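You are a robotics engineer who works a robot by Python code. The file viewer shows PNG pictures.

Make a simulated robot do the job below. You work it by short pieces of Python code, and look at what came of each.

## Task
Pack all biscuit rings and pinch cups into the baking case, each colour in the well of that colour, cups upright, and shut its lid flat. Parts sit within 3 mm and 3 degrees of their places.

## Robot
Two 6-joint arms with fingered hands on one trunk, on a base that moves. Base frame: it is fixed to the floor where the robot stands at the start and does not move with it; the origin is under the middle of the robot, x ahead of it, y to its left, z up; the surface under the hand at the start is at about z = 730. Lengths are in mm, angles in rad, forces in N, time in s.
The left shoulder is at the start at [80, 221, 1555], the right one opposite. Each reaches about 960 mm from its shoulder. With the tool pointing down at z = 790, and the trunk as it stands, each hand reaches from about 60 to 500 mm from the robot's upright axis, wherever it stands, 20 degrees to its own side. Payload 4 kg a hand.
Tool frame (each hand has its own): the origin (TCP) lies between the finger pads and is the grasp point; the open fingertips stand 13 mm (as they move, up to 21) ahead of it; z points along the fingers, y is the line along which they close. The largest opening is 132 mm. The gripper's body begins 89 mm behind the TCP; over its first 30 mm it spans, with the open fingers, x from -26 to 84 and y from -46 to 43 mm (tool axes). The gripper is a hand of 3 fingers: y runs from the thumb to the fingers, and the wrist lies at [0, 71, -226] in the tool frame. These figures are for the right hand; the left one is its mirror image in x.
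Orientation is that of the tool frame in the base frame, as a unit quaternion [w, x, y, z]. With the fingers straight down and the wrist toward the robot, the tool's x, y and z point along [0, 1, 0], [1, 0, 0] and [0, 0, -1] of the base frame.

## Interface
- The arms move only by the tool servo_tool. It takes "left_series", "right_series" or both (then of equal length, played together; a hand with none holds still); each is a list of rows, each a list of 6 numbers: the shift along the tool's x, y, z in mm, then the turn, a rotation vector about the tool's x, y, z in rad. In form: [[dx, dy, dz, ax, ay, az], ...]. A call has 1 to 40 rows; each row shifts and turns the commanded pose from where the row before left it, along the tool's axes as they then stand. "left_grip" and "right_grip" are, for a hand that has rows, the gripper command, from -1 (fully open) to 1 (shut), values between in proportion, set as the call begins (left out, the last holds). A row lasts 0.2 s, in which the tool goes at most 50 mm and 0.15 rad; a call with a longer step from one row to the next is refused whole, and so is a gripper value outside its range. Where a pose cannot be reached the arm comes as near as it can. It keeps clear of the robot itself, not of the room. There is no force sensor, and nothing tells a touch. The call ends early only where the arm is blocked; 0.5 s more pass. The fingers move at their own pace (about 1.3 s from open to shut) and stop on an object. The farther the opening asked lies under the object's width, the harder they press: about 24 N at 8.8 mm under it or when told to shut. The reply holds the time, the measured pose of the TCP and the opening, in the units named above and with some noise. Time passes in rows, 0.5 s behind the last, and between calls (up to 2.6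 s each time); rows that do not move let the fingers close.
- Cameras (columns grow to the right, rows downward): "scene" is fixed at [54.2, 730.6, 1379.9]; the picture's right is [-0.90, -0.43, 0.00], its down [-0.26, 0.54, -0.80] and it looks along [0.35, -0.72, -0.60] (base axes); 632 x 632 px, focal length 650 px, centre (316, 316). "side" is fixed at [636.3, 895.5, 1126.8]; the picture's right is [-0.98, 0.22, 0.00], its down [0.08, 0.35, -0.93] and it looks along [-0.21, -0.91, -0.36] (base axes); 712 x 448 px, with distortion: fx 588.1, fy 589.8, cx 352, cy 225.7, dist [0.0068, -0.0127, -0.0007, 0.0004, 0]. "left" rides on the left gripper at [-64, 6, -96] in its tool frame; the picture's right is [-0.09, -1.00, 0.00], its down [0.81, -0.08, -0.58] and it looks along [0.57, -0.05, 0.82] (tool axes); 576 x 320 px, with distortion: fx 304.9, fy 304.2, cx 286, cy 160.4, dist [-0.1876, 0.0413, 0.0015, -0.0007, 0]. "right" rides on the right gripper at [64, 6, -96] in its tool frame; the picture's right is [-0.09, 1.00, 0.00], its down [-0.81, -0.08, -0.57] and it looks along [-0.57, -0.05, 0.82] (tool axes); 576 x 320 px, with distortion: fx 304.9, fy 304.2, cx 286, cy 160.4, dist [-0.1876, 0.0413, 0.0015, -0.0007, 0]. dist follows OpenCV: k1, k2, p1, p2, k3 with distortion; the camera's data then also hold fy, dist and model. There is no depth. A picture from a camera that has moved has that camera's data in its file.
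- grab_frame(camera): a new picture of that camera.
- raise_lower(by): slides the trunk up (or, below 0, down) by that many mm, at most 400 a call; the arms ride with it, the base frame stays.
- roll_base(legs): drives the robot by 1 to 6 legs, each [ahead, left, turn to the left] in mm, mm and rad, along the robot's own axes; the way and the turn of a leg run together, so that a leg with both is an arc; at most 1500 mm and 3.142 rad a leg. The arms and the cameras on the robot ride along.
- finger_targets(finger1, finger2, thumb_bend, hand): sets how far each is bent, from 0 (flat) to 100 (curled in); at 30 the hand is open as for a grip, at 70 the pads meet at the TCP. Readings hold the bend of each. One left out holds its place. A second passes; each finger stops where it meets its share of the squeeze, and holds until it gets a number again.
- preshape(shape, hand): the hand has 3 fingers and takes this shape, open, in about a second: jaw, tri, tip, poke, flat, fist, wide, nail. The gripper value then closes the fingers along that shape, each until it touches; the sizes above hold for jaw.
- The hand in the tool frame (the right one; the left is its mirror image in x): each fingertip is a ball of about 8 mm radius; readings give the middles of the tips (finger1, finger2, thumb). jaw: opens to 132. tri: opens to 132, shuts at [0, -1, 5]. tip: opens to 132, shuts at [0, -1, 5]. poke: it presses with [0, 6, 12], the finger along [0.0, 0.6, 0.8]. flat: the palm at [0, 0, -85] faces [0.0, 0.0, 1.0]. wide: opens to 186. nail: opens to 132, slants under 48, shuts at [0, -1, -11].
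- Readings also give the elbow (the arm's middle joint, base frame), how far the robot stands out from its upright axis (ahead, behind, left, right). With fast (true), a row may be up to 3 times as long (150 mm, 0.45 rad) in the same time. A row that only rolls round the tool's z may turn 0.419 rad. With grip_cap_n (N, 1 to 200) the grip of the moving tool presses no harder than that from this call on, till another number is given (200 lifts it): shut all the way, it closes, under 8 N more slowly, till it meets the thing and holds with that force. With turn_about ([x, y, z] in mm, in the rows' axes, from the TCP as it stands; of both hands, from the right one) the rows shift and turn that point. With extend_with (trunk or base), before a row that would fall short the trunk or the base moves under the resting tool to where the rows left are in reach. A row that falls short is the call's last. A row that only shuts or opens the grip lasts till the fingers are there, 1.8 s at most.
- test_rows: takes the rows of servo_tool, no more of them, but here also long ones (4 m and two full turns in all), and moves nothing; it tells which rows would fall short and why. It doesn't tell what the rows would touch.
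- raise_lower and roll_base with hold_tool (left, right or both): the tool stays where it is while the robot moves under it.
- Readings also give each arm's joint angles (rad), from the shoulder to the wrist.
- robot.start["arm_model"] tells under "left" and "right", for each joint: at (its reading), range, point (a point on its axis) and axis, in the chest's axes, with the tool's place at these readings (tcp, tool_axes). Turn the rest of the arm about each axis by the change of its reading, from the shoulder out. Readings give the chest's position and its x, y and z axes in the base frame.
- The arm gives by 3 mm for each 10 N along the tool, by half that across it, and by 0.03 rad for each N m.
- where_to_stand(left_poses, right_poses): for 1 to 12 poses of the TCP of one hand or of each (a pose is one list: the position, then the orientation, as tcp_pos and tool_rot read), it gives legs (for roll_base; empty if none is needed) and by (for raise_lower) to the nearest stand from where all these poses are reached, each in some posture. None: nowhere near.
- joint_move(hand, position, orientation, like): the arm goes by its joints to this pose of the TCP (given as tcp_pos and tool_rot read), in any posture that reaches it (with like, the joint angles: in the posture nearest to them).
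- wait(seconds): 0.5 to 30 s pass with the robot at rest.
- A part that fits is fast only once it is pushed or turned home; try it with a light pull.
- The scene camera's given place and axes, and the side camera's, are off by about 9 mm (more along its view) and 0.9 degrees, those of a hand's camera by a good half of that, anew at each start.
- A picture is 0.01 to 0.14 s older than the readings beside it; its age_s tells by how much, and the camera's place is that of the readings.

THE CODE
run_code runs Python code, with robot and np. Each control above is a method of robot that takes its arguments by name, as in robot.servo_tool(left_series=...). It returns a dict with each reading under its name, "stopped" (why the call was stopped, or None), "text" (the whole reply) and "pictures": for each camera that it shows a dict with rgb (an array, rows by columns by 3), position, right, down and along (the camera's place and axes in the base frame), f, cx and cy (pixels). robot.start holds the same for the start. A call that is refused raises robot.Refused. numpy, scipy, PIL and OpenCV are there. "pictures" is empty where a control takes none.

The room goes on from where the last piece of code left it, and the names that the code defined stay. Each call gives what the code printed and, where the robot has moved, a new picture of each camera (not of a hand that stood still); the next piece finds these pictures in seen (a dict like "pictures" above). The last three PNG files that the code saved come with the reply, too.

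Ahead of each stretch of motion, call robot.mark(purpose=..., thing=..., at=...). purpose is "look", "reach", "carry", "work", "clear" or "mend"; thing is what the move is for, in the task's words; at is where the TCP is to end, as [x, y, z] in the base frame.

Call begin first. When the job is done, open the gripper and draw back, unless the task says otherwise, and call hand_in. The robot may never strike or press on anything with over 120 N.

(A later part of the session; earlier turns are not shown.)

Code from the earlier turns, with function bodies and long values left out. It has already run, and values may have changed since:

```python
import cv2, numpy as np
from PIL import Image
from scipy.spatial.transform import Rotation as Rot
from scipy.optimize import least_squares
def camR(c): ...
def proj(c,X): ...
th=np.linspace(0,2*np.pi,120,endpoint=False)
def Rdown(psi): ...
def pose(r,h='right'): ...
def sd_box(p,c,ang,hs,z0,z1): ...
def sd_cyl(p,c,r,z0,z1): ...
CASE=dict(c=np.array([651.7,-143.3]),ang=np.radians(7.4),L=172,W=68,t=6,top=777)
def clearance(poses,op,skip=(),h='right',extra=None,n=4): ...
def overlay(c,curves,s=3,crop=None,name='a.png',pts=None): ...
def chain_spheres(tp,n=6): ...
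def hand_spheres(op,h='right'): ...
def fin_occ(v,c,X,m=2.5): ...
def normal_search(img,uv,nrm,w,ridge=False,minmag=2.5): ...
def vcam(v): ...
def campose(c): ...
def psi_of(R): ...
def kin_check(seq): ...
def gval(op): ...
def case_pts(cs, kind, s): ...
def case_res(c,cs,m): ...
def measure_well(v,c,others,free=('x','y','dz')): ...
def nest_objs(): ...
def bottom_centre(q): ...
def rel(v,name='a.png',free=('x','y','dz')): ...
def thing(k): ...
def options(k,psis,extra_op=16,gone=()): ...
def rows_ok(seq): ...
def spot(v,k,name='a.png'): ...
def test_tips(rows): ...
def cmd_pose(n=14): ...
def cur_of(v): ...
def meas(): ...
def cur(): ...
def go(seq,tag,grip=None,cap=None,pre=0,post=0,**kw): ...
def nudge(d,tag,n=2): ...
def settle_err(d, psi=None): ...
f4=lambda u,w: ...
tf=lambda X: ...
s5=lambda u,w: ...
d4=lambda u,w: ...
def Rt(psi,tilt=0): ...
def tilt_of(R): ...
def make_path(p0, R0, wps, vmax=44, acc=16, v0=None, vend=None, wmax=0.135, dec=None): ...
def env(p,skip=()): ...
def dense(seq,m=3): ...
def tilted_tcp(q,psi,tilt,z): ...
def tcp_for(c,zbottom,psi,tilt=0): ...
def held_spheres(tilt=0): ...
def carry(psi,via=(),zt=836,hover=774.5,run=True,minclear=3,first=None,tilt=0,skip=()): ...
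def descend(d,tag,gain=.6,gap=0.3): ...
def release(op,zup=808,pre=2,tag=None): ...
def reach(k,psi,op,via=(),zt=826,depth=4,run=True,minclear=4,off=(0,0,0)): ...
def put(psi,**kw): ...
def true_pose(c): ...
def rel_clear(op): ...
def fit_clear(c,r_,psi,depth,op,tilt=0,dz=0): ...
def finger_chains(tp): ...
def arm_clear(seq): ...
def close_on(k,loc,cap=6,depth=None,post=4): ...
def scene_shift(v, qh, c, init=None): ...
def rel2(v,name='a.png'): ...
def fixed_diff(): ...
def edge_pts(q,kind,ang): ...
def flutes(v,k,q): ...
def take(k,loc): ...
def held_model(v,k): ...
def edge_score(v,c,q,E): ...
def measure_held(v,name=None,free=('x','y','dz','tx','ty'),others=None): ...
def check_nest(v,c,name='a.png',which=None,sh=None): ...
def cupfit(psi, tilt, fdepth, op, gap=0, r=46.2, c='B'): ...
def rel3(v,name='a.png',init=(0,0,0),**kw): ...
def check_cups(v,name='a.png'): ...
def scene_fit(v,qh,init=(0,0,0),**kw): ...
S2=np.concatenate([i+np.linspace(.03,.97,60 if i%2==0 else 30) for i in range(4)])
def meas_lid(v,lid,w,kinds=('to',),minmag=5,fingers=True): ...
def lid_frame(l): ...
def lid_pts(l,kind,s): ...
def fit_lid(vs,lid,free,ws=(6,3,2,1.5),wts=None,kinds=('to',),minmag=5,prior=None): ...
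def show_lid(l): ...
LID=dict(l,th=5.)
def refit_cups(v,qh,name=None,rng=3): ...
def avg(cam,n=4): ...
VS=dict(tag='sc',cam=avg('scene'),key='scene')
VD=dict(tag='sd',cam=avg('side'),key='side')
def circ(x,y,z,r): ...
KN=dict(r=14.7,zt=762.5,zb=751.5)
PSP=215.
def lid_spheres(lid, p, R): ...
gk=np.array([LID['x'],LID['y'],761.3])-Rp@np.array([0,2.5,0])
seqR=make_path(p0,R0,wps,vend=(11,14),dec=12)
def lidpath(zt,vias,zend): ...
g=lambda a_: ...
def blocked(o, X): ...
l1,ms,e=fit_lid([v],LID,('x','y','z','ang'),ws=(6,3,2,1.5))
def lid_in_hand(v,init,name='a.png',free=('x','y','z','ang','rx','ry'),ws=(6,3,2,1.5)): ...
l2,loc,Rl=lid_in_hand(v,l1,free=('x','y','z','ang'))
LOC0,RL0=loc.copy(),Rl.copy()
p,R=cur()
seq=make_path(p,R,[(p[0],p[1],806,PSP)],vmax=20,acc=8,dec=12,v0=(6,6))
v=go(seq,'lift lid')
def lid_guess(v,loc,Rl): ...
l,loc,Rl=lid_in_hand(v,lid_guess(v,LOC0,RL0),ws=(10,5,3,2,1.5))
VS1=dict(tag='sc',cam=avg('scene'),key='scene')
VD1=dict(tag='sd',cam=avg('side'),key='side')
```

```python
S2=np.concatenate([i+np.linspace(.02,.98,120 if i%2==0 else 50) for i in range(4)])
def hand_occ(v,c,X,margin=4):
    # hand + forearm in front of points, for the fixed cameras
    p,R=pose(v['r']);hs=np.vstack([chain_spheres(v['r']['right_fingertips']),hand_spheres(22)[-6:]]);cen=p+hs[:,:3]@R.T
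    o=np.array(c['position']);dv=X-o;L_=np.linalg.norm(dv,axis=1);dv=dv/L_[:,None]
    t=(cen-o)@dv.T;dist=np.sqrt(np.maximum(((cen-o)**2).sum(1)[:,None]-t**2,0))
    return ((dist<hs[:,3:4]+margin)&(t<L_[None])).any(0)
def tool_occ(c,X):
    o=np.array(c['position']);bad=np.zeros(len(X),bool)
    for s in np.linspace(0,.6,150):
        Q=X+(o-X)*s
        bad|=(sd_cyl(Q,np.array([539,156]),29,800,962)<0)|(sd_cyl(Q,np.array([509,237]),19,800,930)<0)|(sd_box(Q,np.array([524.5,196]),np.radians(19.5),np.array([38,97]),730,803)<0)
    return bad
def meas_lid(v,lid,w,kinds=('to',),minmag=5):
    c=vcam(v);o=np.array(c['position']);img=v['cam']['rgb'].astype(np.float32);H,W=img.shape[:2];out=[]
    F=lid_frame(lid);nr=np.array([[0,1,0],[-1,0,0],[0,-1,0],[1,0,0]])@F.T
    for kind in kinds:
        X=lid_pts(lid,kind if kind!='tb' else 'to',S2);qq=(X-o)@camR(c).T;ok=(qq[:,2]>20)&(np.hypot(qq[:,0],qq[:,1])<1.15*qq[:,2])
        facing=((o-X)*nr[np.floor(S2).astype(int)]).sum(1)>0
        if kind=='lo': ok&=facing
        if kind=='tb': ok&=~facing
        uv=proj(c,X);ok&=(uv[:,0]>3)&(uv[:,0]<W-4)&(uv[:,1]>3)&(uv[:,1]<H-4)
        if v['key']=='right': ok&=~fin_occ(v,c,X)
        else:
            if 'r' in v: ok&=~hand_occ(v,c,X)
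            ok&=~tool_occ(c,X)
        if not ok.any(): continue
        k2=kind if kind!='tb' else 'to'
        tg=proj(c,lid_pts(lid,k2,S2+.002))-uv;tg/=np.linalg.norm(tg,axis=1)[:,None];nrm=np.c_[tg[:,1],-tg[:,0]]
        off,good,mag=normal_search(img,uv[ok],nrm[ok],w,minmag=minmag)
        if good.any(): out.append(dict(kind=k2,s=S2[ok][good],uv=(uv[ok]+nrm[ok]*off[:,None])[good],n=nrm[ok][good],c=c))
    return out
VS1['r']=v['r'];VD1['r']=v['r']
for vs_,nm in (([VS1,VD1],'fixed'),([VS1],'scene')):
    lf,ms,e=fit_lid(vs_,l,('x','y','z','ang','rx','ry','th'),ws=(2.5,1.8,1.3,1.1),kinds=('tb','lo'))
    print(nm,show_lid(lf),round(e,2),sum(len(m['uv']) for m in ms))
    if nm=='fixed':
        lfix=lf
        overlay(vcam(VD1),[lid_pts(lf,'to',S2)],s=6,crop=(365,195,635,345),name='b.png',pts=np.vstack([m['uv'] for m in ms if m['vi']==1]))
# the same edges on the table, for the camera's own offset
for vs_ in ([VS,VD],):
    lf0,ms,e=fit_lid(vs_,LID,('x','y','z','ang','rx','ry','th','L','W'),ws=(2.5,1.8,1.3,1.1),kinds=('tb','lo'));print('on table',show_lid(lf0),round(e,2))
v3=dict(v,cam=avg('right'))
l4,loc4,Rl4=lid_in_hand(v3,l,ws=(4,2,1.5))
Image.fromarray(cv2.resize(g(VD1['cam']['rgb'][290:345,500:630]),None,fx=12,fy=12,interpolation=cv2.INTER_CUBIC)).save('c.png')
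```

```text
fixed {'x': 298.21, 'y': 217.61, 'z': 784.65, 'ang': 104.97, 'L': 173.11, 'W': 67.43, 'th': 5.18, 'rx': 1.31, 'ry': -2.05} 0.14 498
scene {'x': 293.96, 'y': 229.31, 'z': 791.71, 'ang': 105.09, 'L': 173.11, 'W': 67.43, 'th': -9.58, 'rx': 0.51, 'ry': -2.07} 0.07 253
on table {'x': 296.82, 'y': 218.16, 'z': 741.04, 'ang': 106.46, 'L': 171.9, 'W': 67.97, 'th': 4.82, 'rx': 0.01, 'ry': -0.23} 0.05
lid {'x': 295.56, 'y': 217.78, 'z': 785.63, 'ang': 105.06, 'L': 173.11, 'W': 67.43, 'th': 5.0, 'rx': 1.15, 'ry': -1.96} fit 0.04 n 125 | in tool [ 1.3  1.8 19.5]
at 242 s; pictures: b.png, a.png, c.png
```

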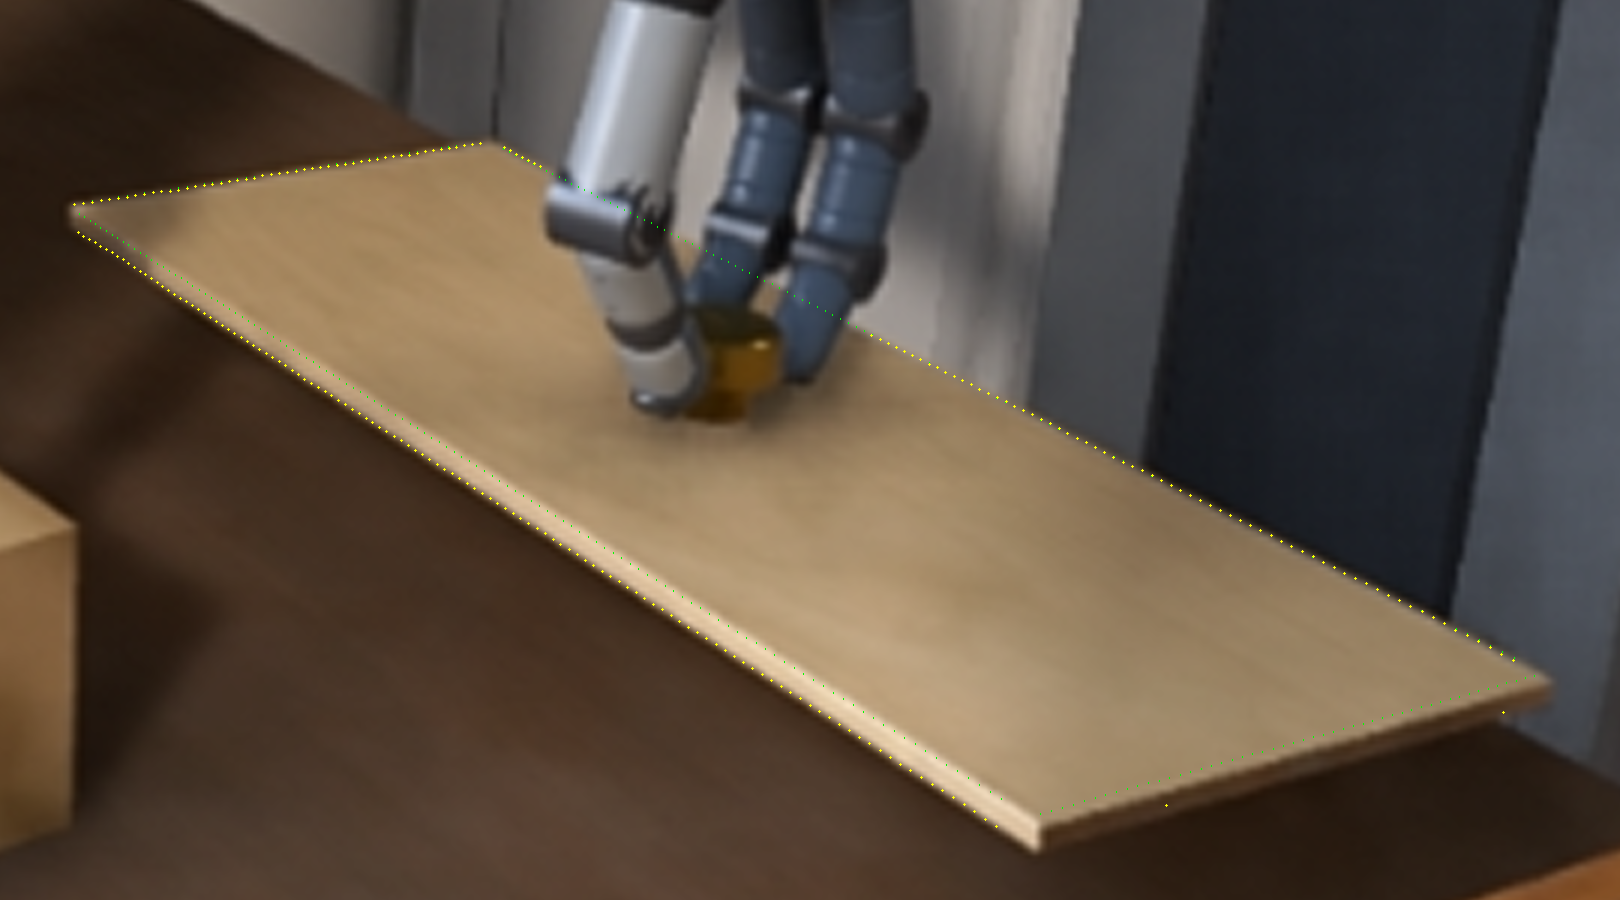

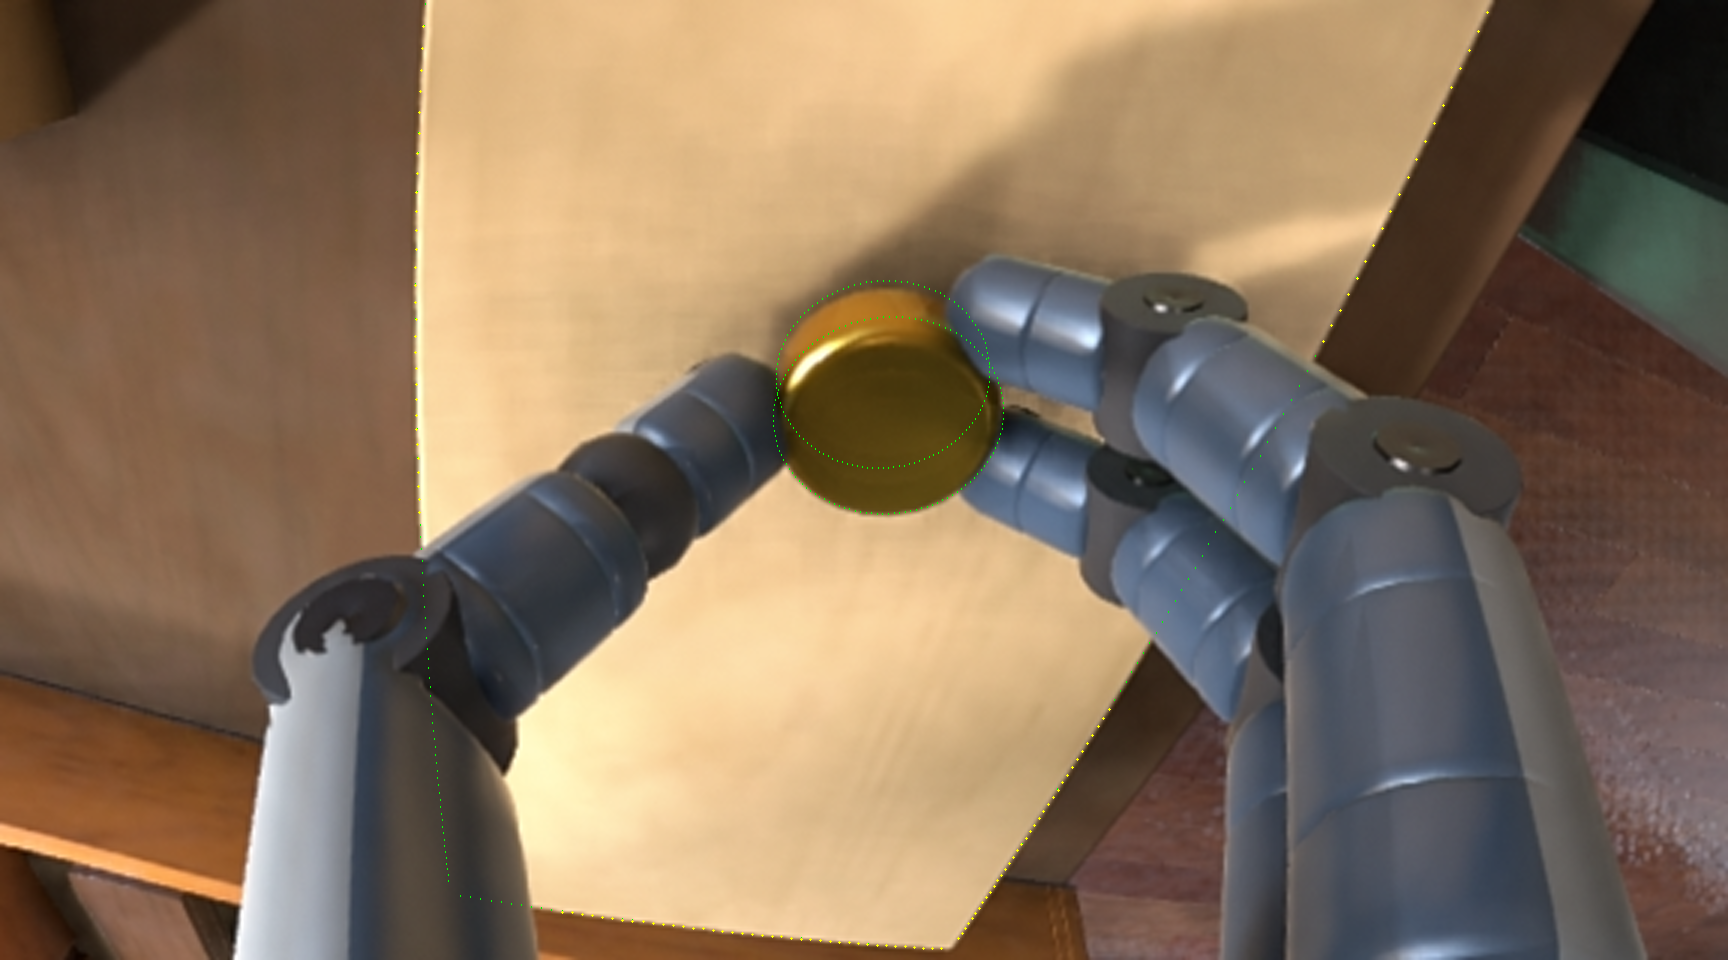

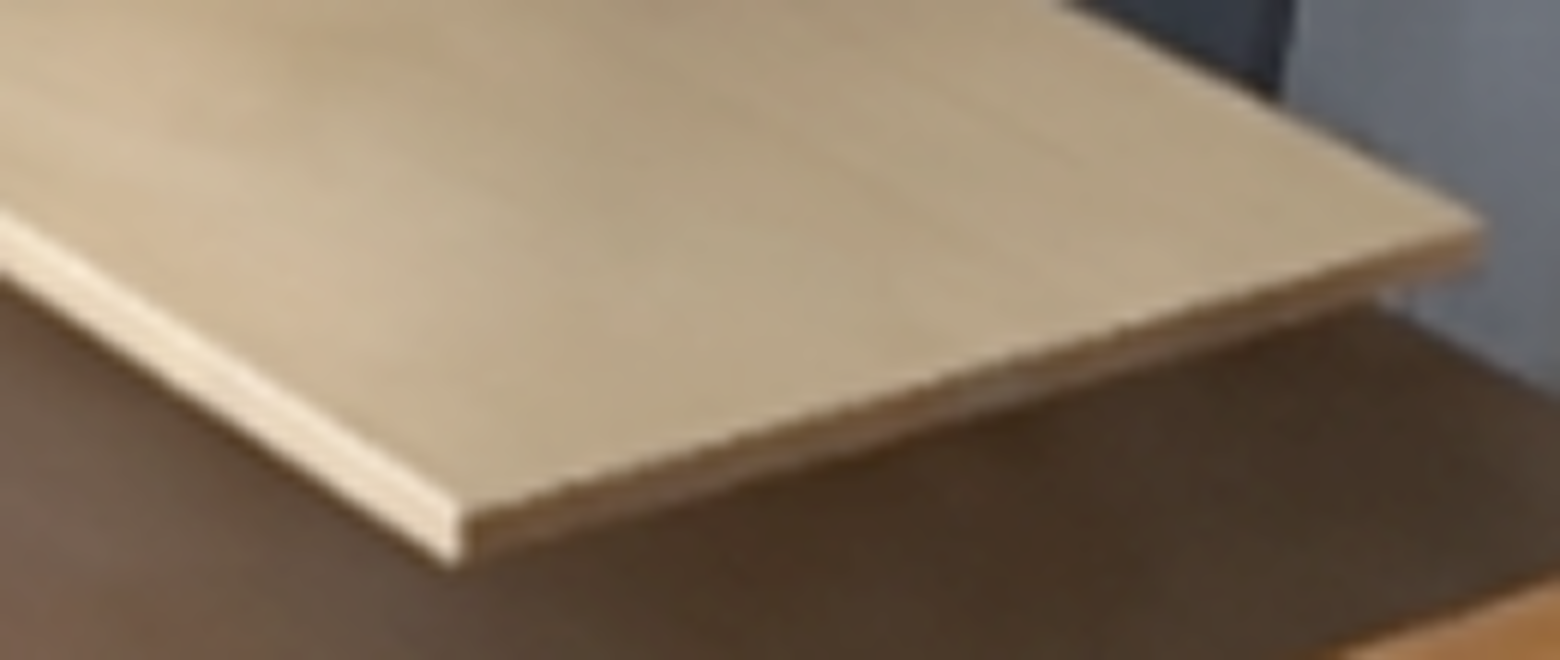

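```python
LOC,RL=loc4.copy(),Rl4.copy()
uC=np.array([np.cos(CASE['ang']),np.sin(CASE['ang']),0]);vC=np.array([-uC[1],uC[0],0])
FC=Rot.from_rotvec([0,0,CASE['ang']]).as_matrix()
Rfin=FC@RL.T
# split into a pure-down pose and a small lean
from scipy.optimize import brentq
PSE=brentq(lambda ps:Rot.from_matrix(Rdown(ps).T@Rfin).as_rotvec()[2],100,135)
Ev=Rot.from_matrix(Rdown(PSE).T@Rfin).as_rotvec();print('psi',round(PSE,2),'lean deg',np.degrees(Ev).round(2))
ZSHUT=CASE['top']+5.0
def tcp_lid(along,side,up,R=None): 
    R=Rfin if R is None else R
    return np.r_[CASE['c'],ZSHUT+up]+uC*along+vC*side-R@LOC
A=tcp_lid(-75,22,20)
p,R=cur()
wps=[(p[0]+4,p[1]-18,850,PSP-1,30),(325,60,852,206,120),(402,-88,850,170,120),(505,-128,842,133,60),(*A,PSE)]
sq=make_path(p,R,wps,vmax=36,acc=10,dec=8,v0=(8,6),vend=(6,8),wmax=.11)
n=len(sq);sq=[(pp,RR@Rot.from_rotvec(Ev*min(1,i/8)).as_matrix()) for i,(pp,RR) in enumerate(sq)]
pc,Rc=campose(v['cam']);LS=lid_spheres(l4,pc,Rc)
print(n,kin_check(sq),clearance(dense(sq),22,skip=['lid'],extra=LS,n=6),arm_clear(sq));rows_ok(sq)
print(np.round([[*s[0],psi_of(s[1])] for s in sq],0))
```

```text
psi 116.78 lean deg [-2.5  -0.15 -0.  ]
25 joint margin 0.18, max joint step 0.10, min elbow bend 1.85 [('case', (13.5, 72)), ('block', (31.1, 34)), ('table', (40.7, 0)), ('redtool', (44.1, 31)), ('tray', (45.8, 0)), ('cloth', (65.9, 52))] [('leftelbow', 76, 0), ('table', 172, 22), ('redtool', 172, 24)]
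[[ 298.  219.  806.  215.]
 [ 299.  217.  812.  215.]
 [ 300.  212.  824.  215.]
 [ 303.  197.  841.  214.]
 [ 308.  166.  850.  212.]
 [ 313.  132.  851.  210.]
 [ 320.   97.  851.  207.]
 [ 330.   63.  851.  203.]
 [ 343.   30.  851.  198.]
 [ 356.    1.  851.  191.]
 [ 369.  -25.  851.  185.]
 [ 383.  -47.  850.  179.]
 [ 398.  -66.  850.  173.]
 [ 413.  -82.  849.  167.]
 [ 429.  -95.  848.  161.]
 [ 445. -104.  847.  154.]
 [ 463. -111.  845.  148.]
 [ 481. -117.  843.  142.]
 [ 502. -122.  839.  136.]
 [ 523. -126.  835.  130.]
 [ 543. -129.  830.  125.]
 [ 558. -130.  826.  121.]
 [ 568. -131.  823.  119.]
 [ 573. -131.  822.  118.]
 [ 577. -131.  821.  117.]]
at 242 s; pictures: scene, side
```

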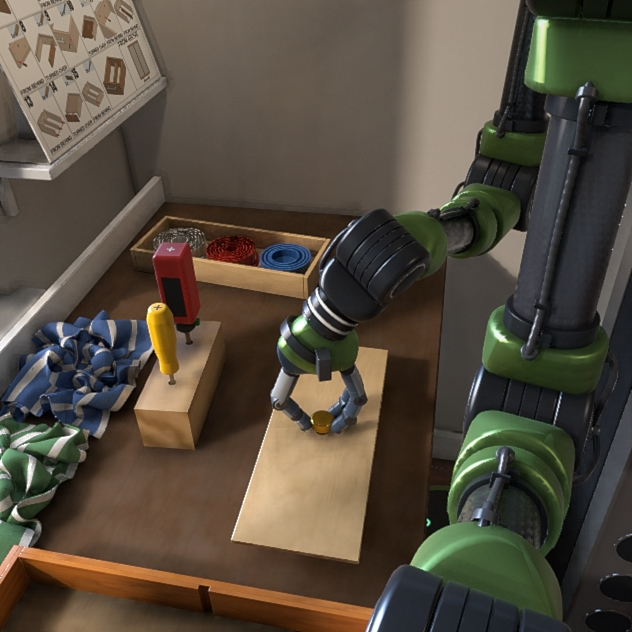

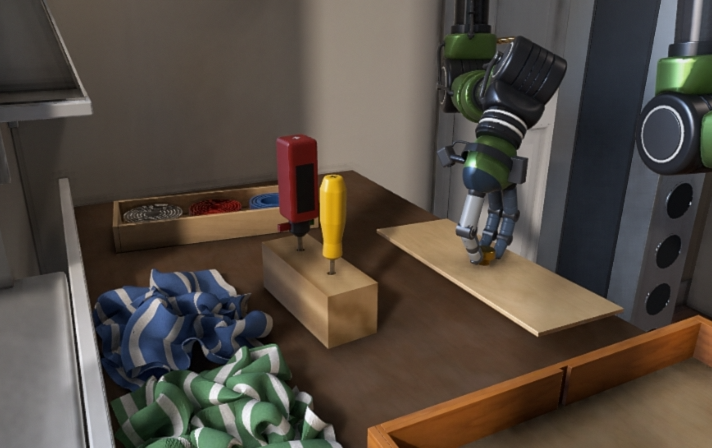

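```python
A=tcp_lid(-85,25,24)
wps=[(p[0]+4,p[1]-18,850,PSP-1,30),(325,60,852,206,120),(402,-88,850,170,120),(500,-127,844,133,60),(*A,PSE)]
sq=make_path(p,R,wps,vmax=36,acc=10,dec=8,v0=(8,6),vend=(6,8),wmax=.11)
sq=[(pp,RR@Rot.from_rotvec(Ev*min(1,i/8)).as_matrix()) for i,(pp,RR) in enumerate(sq)]
print(len(sq),kin_check(sq),clearance(dense(sq),22,skip=['lid'],extra=LS,n=5));rows_ok(sq)
v=go(sq,'lid near')
vA=dict(v,cam=dict(v['cam'],rgb=avg('right',6)['rgb']))
lA,locA,RlA=lid_in_hand(vA,lid_guess(v,LOC,RL),ws=(10,5,3,2,1.5))
```

```text
25 joint margin 0.18, max joint step 0.10, min elbow bend 1.88 [('case', (17.5, 72)), ('block', (31.3, 34)), ('table', (40.7, 0)), ('redtool', (44.1, 31)), ('tray', (45.8, 0))]
[lid near] rows 24 cmd [ 566.6 -129.7  824.8] cam-cmd [-0.   0.1 -0.2] read-cmd [0.4 2.1 0.6] rot [-0.6  1.5 -0.6] open 20.8 base [39.5, 11.8, 0.241] chest 1345.4 t 247.3
lid {'x': 564.09, 'y': -127.52, 'z': 804.48, 'ang': 5.68, 'L': 173.11, 'W': 67.43, 'th': 5.0, 'rx': -0.44, 'ry': 0.17} fit 0.07 n 123 | in tool [ 1.3  2.1 20.2]
at 247 s; pictures: scene, right, side, a.png
```

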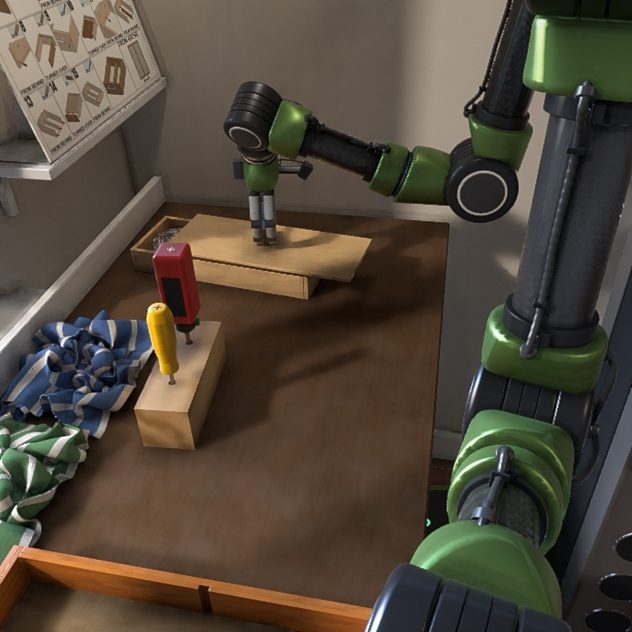

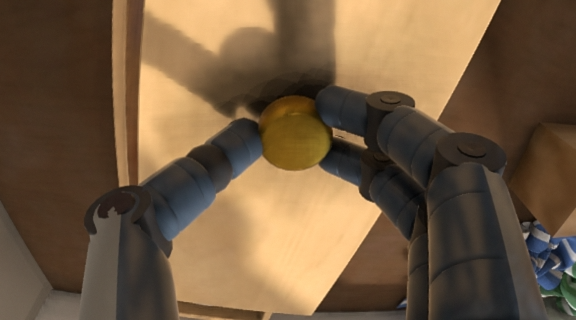

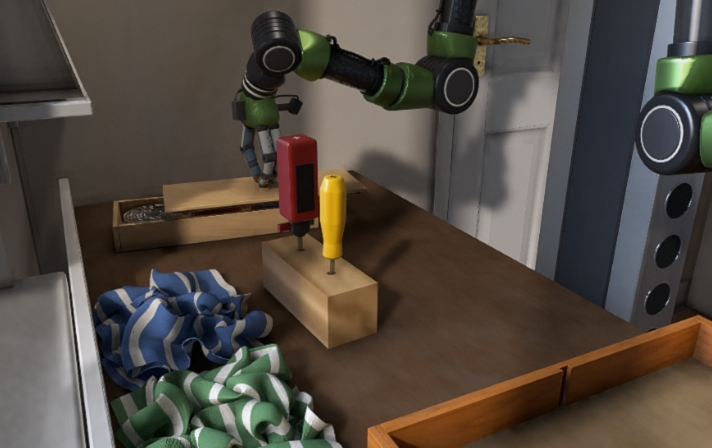

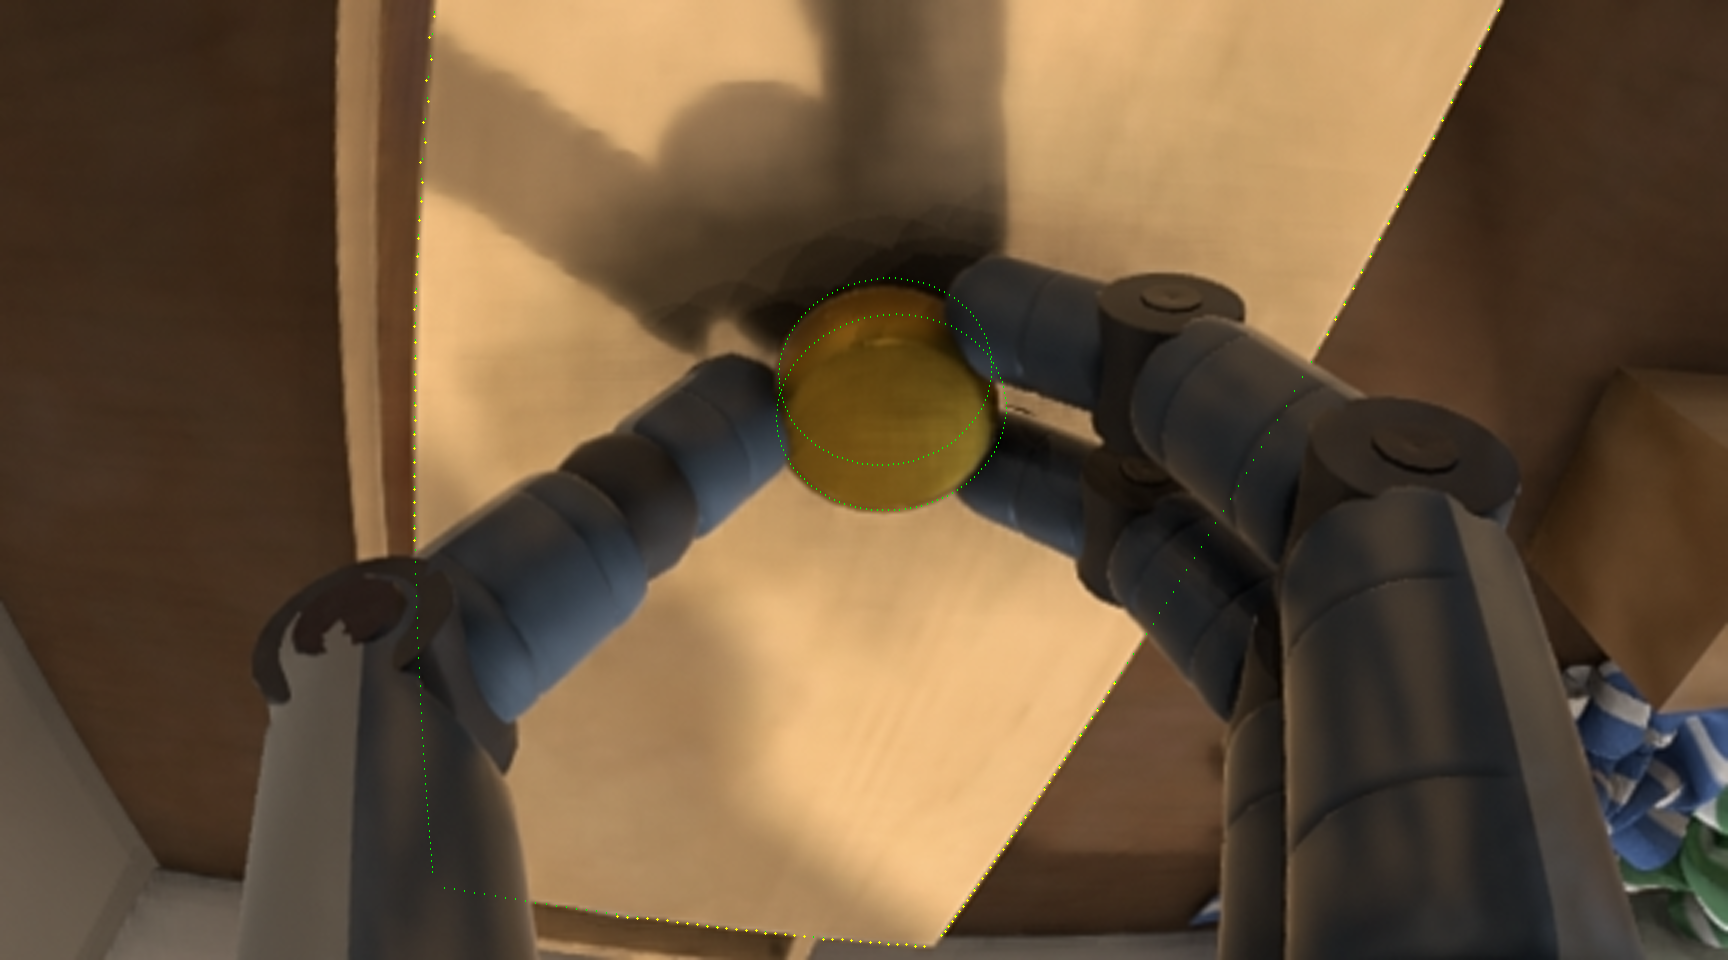

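```python
l0,loc0,Rl0=lid_in_hand(v,lA,name=None,ws=(2,1.5))
pic=robot.grab_frame(camera='right')['pictures']['right'];print({k:x for k,x in pic.items() if k in('age_s','t','clock')}, v['cam'].get('age_s'))
l0,loc0,Rl0=lid_in_hand(dict(v,cam=dict(v['cam'],rgb=pic['rgb'])),lA,name=None,ws=(2,1.5))
# case edges seen beside the lid by the hand camera
def lid_occ(o,X,lid,margin=1.5):
    F=lid_frame(lid);c=np.array([lid['x'],lid['y'],lid['z']]);o_=(o-c)@F;Q=(X-c)@F;bad=np.zeros(len(X),bool)
    for dz in (0,-2.5,-5):
        t=(dz-Q[:,2])/(o_[2]-Q[:,2]);H=Q+(o_-Q)*t[:,None]
        bad|=(t>0)&(np.abs(H[:,0])<lid['L']+margin)&(np.abs(H[:,1])<lid['W']+margin)
    return bad
def meas_case2(v,cs,lid,w,kinds=('to','ti'),minmag=4):
    c=vcam(v);o=np.array(c['position']);img=v['cam']['rgb'].astype(np.float32);H,W=img.shape[:2];out=[]
    ca,sa=np.cos(cs['ang']),np.sin(cs['ang']);nr=np.array([[-sa,ca,0],[-ca,-sa,0],[sa,-ca,0],[ca,sa,0]])
    for kind in kinds:
        X=case_pts(cs,kind,S2);qq=(X-o)@camR(c).T;ok=(qq[:,2]>20)&(np.hypot(qq[:,0],qq[:,1])<1.15*qq[:,2])
        if kind=='bo': ok&=((o-X)*nr[np.floor(S2).astype(int)]).sum(1)>0
        uv=proj(c,X);ok&=(uv[:,0]>3)&(uv[:,0]<W-4)&(uv[:,1]>3)&(uv[:,1]<H-4)
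        if lid is not None: ok&=~lid_occ(o,X,lid,1.5 if v['key']=='right' else 4)
        if v['key']=='right': ok&=~fin_occ(v,c,X)
        else:
            if 'r' in v: ok&=~hand_occ(v,c,X)
            ok&=~tool_occ(c,X)
        if not ok.any(): continue
        tg=proj(c,case_pts(cs,kind,S2+.002))-uv;tg/=np.linalg.norm(tg,axis=1)[:,None];nrm=np.c_[tg[:,1],-tg[:,0]]
        off,good,mag=normal_search(img,uv[ok],nrm[ok],w,minmag=minmag)
        if good.any(): out.append(dict(name='case',kind=kind,s=S2[ok][good],uv=(uv[ok]+nrm[ok]*off[:,None])[good],n=nrm[ok][good]))
    return out
Cs=lambda s:dict(CASE,c=CASE['c']+s[:2],ang=CASE['ang']+s[2],top=CASE['top']+s[3])
s_=np.zeros(4);cam=vcam(vA)
for w in (4,2,1.5):
    ms=meas_case2(vA,Cs(s_),lA,w)
    so=least_squares(lambda s:np.concatenate([case_res(cam,Cs(s),m) for m in ms]+[[s[3]/.3,s[0]/5,s[1]/5]]),s_,loss='cauchy',f_scale=.5,x_scale=[1,1,.01,1]);s_=so.x
print('case seen shift',(s_*[1,1,57.3,1]).round(2),np.median(np.abs(so.fun)).round(2),[(m['kind'],np.bincount(np.floor(m['s']).astype(int),minlength=4).tolist()) for m in ms])
def relc(l,s_=np.zeros(4)):
    cs=Cs(s_);dd=np.array([l['x'],l['y']])-cs['c'];u=np.array([np.cos(cs['ang']),np.sin(cs['ang'])]);F=lid_frame(l)
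    return dict(along=round(float(dd@u),2),side=round(float(dd@[-u[1],u[0]]),2),up=round(float(l['z']-5-cs['top']),2),yaw=round(float(np.degrees(l['ang']-cs['ang'])),2),far_end_up=round(float(F[2,0]*173),2),left_up=round(float(F[2,1]*67.5),2))
print('hand cam',relc(lA,s_))
overlay(cam,[lid_pts(lA,'to',S2),case_pts(Cs(s_),'to',S2),case_pts(Cs(s_),'ti',S2)],s=3,name='a.png',pts=np.vstack([m['uv'] for m in ms]))
VS2=dict(tag='sc',cam=avg('scene',6),key='scene',r=v['r']); VD2=dict(tag='sd',cam=avg('side',6),key='side',r=v['r'])
lf,ms,e=fit_lid([VS2,VD2],lA,('x','y','z','ang','rx','ry'),ws=(2,1.5,1.2,1.0),kinds=('tb','lo'),minmag=4)
print('fixed',relc(lf),round(e,2),[(m['vi'],m['kind'],np.bincount(np.floor(m['s']).astype(int),minlength=4).tolist()) for m in ms])
overlay(vcam(VS2),[lid_pts(lf,'to',S2),case_pts(CASE,'to',S2)],s=7,crop=(125,200,380,305),name='b.png',pts=np.vstack([m['uv'] for m in ms if m['vi']==0]))
overlay(vcam(VD2),[lid_pts(lf,'to',S2),case_pts(CASE,'to',S2)],s=6,crop=(100,160,380,260),name='c.png',pts=np.vstack([m['uv'] for m in ms if m['vi']==1]))
```

```text
lid {'x': 564.09, 'y': -127.52, 'z': 804.48, 'ang': 5.67, 'L': 173.11, 'W': 67.43, 'th': 5.0, 'rx': -0.45, 'ry': 0.17} fit 0.07 n 122 | in tool [ 1.3  2.1 20.2]
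{'age_s': 0.086} 0.086
lid {'x': 564.08, 'y': -127.51, 'z': 804.48, 'ang': 5.67, 'L': 173.11, 'W': 67.43, 'th': 5.0, 'rx': -0.45, 'ry': 0.17} fit 0.07 n 122 | in tool [ 1.3  2.1 20.2]
case seen shift [ 0.04 -0.39 -0.27 -0.09] 0.18 [('to', [2, 0, 42, 0]), ('ti', [3, 0, 43, 0])]
hand cam {'along': -85.34, 'side': 25.3, 'up': 23.23, 'yaw': -1.27, 'far_end_up': -0.65, 'left_up': -0.5}
fixed {'along': -84.49, 'side': 24.23, 'up': 23.15, 'yaw': -1.14, 'far_end_up': -0.57, 'left_up': -0.74} 0.12 [(0, 'to', [0, 0, 96, 32]), (0, 'lo', [99, 23, 0, 0]), (1, 'to', [0, 50, 61, 0]), (1, 'lo', [74, 0, 0, 50])]
at 247 s; pictures: a.png, b.png, c.png
```

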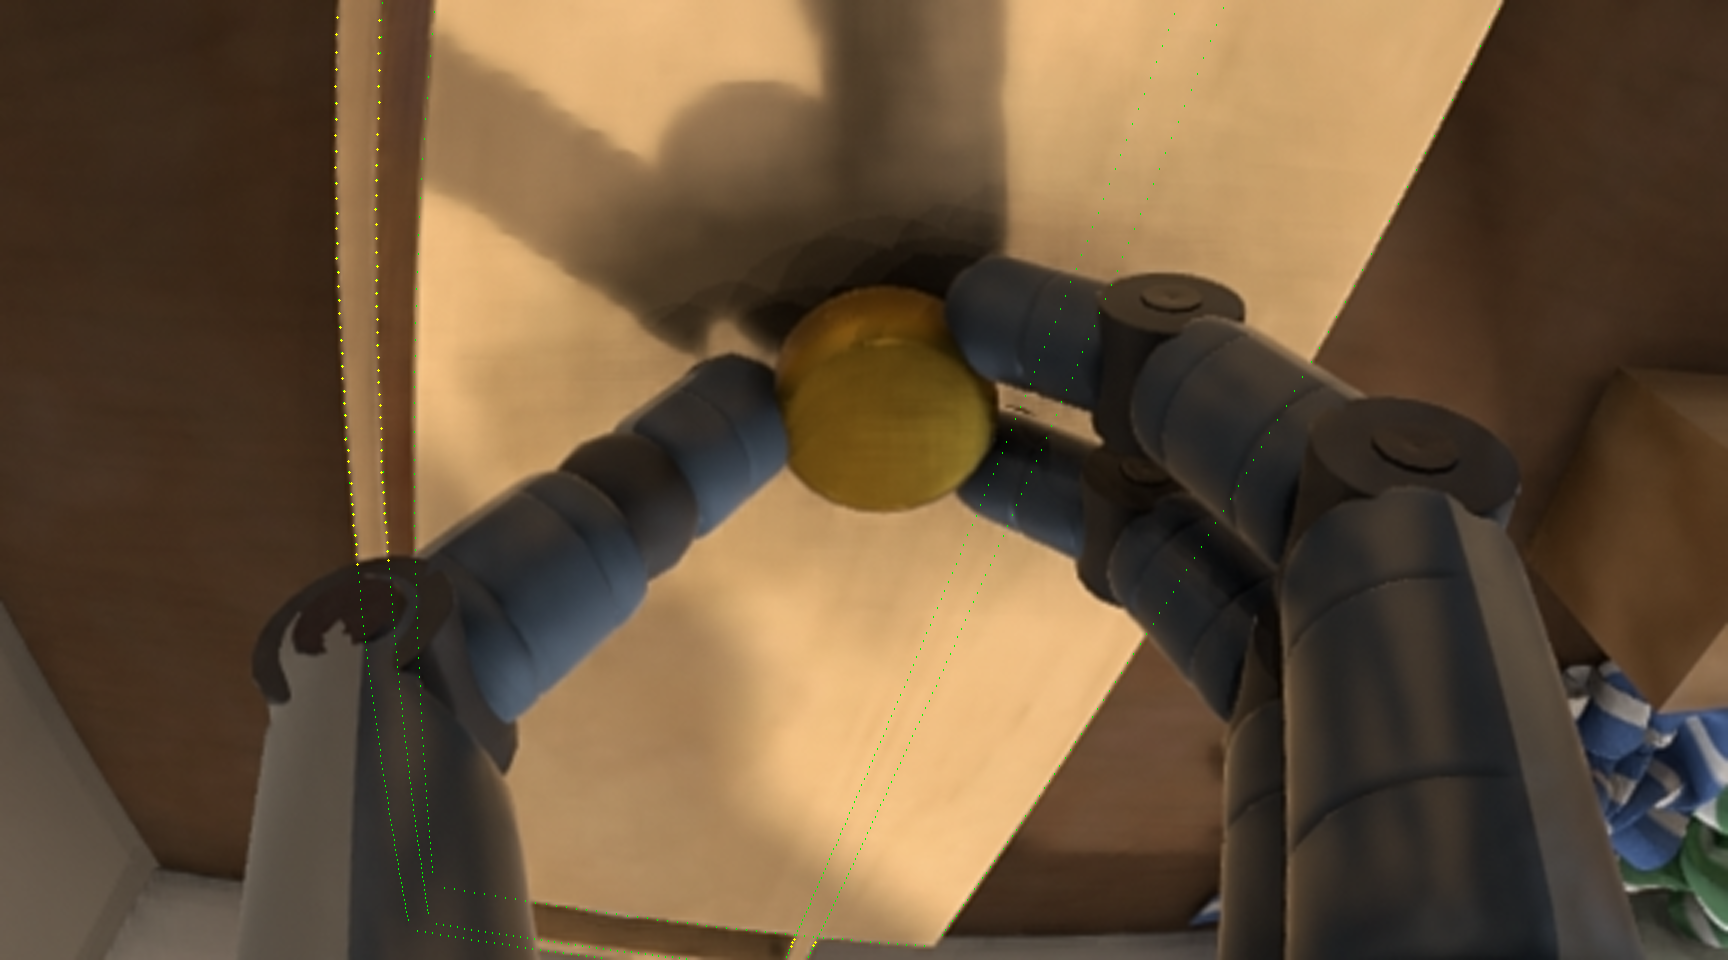

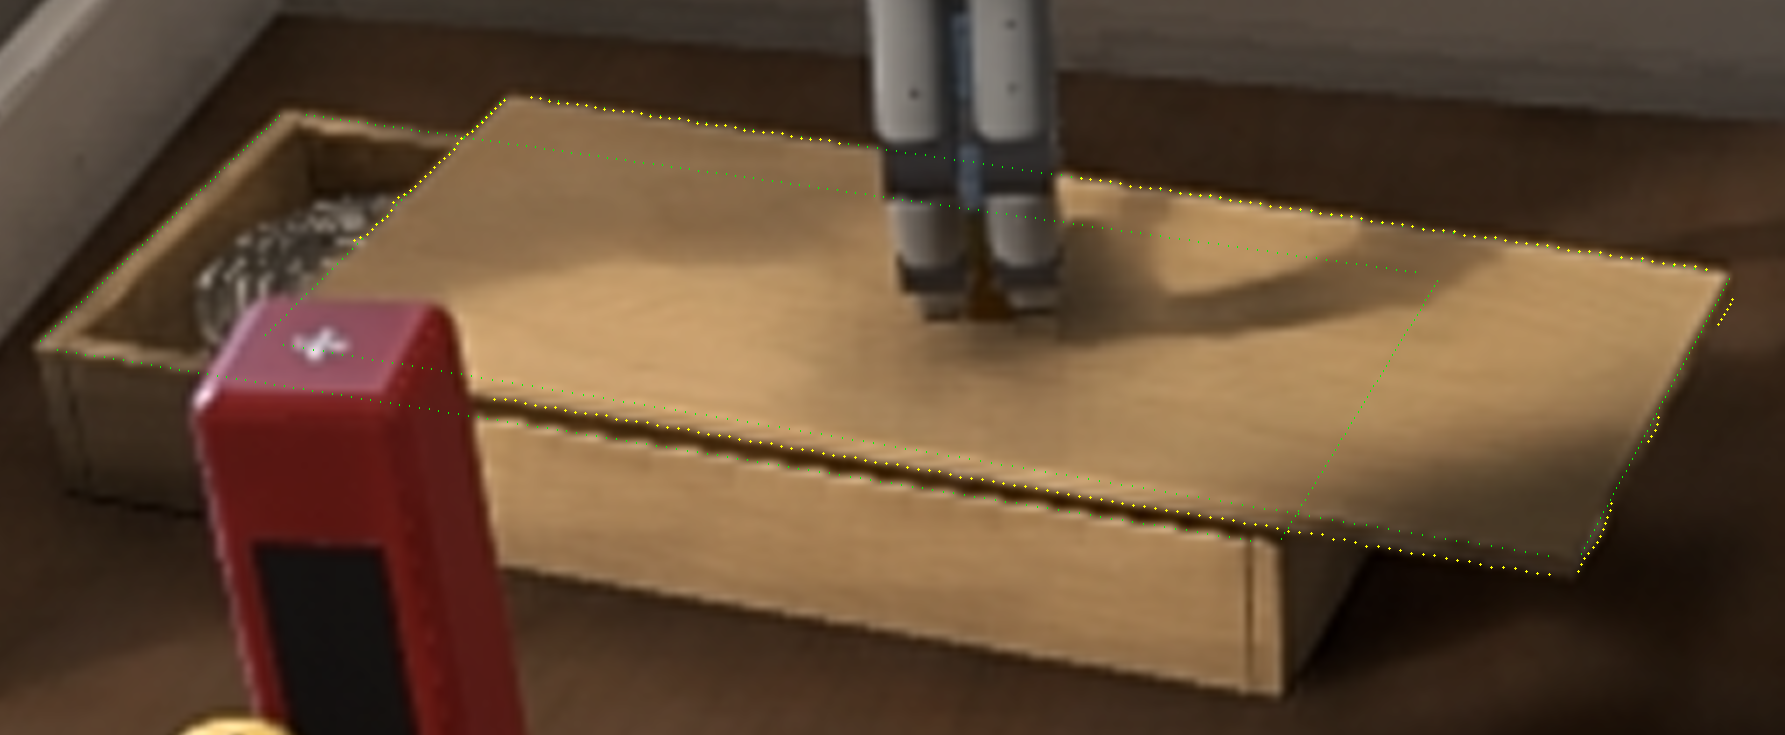

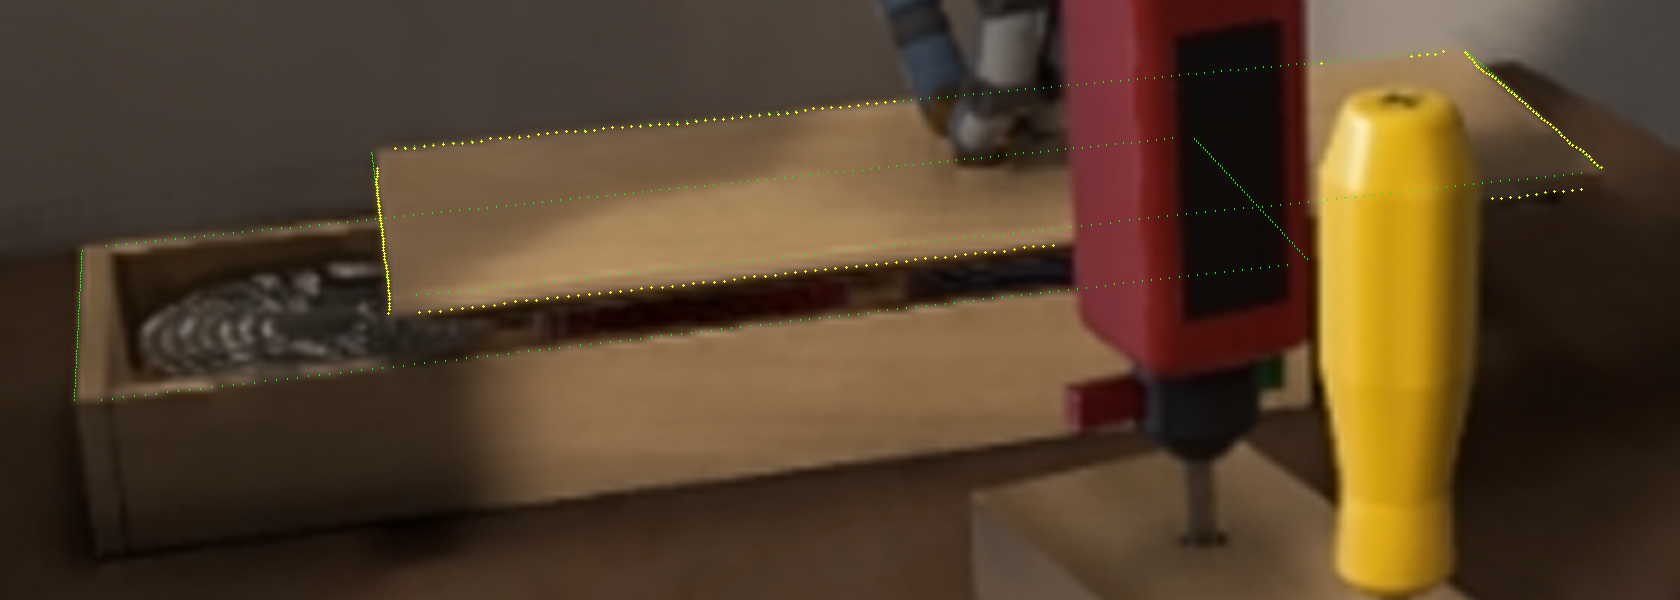

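```python
def lid_move(now,goal,mid=None,vmax=26,acc=8,tag='lid',vend=(4,5)):
    # now: lid against the case; goal: (along, side, up). Squares and levels on the way.
    p,R=cur();c0=np.r_[CASE['c'],ZSHUT]+uC*now['along']+vC*now['side']+[0,0,now['up']]
    rv=np.array([0,0,-np.radians(now['yaw'])])+vC*(now['far_end_up']/173)-uC*(now['left_up']/67.5)
    c1=np.r_[CASE['c'],ZSHUT]+uC*goal[0]+vC*goal[1]+[0,0,goal[2]]
    R1=Rot.from_rotvec(rv).as_matrix()@R
    p1=p+(c1-c0)+R@LOC-R1@LOC
    wps=[] if mid is None else [(p1[0],p1[1],p1[2]+mid,0,4)]
    base=make_path(p,Rdown(0),wps+[(*p1,0)],vmax=vmax,acc=acc,dec=acc,vend=vend)
    s=np.r_[0,np.cumsum([np.linalg.norm(b_[0]-a_[0]) for a_,b_ in zip(base,base[1:])])];s=np.minimum(s/max(s[-1]*(.85 if mid else .3),1e-6),1)
    return [(b_[0],Rot.from_rotvec(rv*si).as_matrix()@R) for b_,si in zip(base,s)]
LOC,RL=locA.copy(),RlA.copy()
nowA=dict(along=-84.9,side=25.0,up=23.2,yaw=-1.22,far_end_up=-0.6,left_up=-0.6)
CAL={k:nowA[k]-relc(lf)[k] for k in nowA};print(CAL)
sq=lid_move(nowA,(0,0,11.5),mid=4.5)
pc,Rc=campose(v['cam']);LS=lid_spheres(lA,pc,Rc)
print(len(sq),kin_check(sq),clearance(dense(sq),22,skip=['lid'],extra=LS,n=4));rows_ok(sq)
v=go(sq,'lid over')
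def lid_measure(v,tagimg=True):
    global LOC,RL
    vh=dict(v,cam=dict(v['cam'],rgb=avg('right',4)['rgb']))
    lh,LOC,RL=lid_in_hand(vh,lid_guess(v,LOC,RL),ws=(8,4,2,1.5),name='a.png' if tagimg else None)
    print('hand cam (arm readings)',relc(lh))
    A_=dict(tag='sc',cam=avg('scene',6),key='scene',r=v['r']); B_=dict(tag='sd',cam=avg('side',6),key='side',r=v['r'])
    lf,ms,e=fit_lid([A_,B_],lh,('x','y','z','ang','rx','ry'),ws=(1.6,1.3,1.1,1.0),kinds=('tb','lo'),minmag=4)
    rc=relc(lf);print('fixed',rc,round(e,2),[(m['vi'],m['kind'],np.bincount(np.floor(m['s']).astype(int),minlength=4).tolist()) for m in ms])
    print('fixed, calibrated',{k:round(rc[k]+CAL[k],2) for k in rc})
    if tagimg:
        overlay(vcam(A_),[lid_pts(lf,'to',S2),case_pts(CASE,'to',S2)],s=8,crop=(125,198,345,305),name='b.png',pts=np.vstack([m['uv'] for m in ms if m['vi']==0]))
        overlay(vcam(B_),[lid_pts(lf,'to',S2),case_pts(CASE,'to',S2)],s=7,crop=(100,165,340,260),name='c.png',pts=np.vstack([m['uv'] for m in ms if m['vi']==1]))
    return vh,A_,B_,lh,lf
vB,VS3,VD3,lhB,lfB=lid_measure(v)
```

```text
{'along': -0.4100000000000108, 'side': 0.7699999999999996, 'up': 0.05000000000000071, 'yaw': -0.08000000000000007, 'far_end_up': -0.030000000000000027, 'left_up': 0.14}
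9 joint margin 0.27, max joint step 0.07, min elbow bend 1.60 [('case', (5.7, 24)), ('table', (51.1, 24)), ('rail', (51.1, 24)), ('cloth', (131.5, 0))]
[lid over] rows 8 cmd [ 654.  -143.9  813.1] cam-cmd [-2.1 -0.4  1.1] read-cmd [-1.8  0.8  0.3] rot [-2.4 -3.1 -2.6] open 20.8 base [39.5, 11.8, 0.241] chest 1345.4 t 249.3
lid {'x': 649.44, 'y': -142.55, 'z': 794.28, 'ang': 6.57, 'L': 173.11, 'W': 67.43, 'th': 5.0, 'rx': 0.23, 'ry': 0.29} fit 0.06 n 123 | in tool [ 1.6  1.8 20. ]
hand cam (arm readings) {'along': -2.44, 'side': -0.31, 'up': 12.95, 'yaw': -0.64, 'far_end_up': -0.8, 'left_up': 0.31}
fixed {'along': -1.49, 'side': -0.3, 'up': 12.01, 'yaw': -0.37, 'far_end_up': -0.24, 'left_up': -0.16} 0.11 [(0, 'to', [0, 0, 95, 50]), (0, 'lo', [84, 2, 0, 0]), (1, 'to', [0, 0, 81, 50]), (1, 'lo', [94, 0, 0, 0])]
fixed, calibrated {'along': -1.9, 'side': 0.47, 'up': 12.06, 'yaw': -0.45, 'far_end_up': -0.27, 'left_up': -0.02}
at 249 s; pictures: scene, right, side, a.png, b.png, c.png
```

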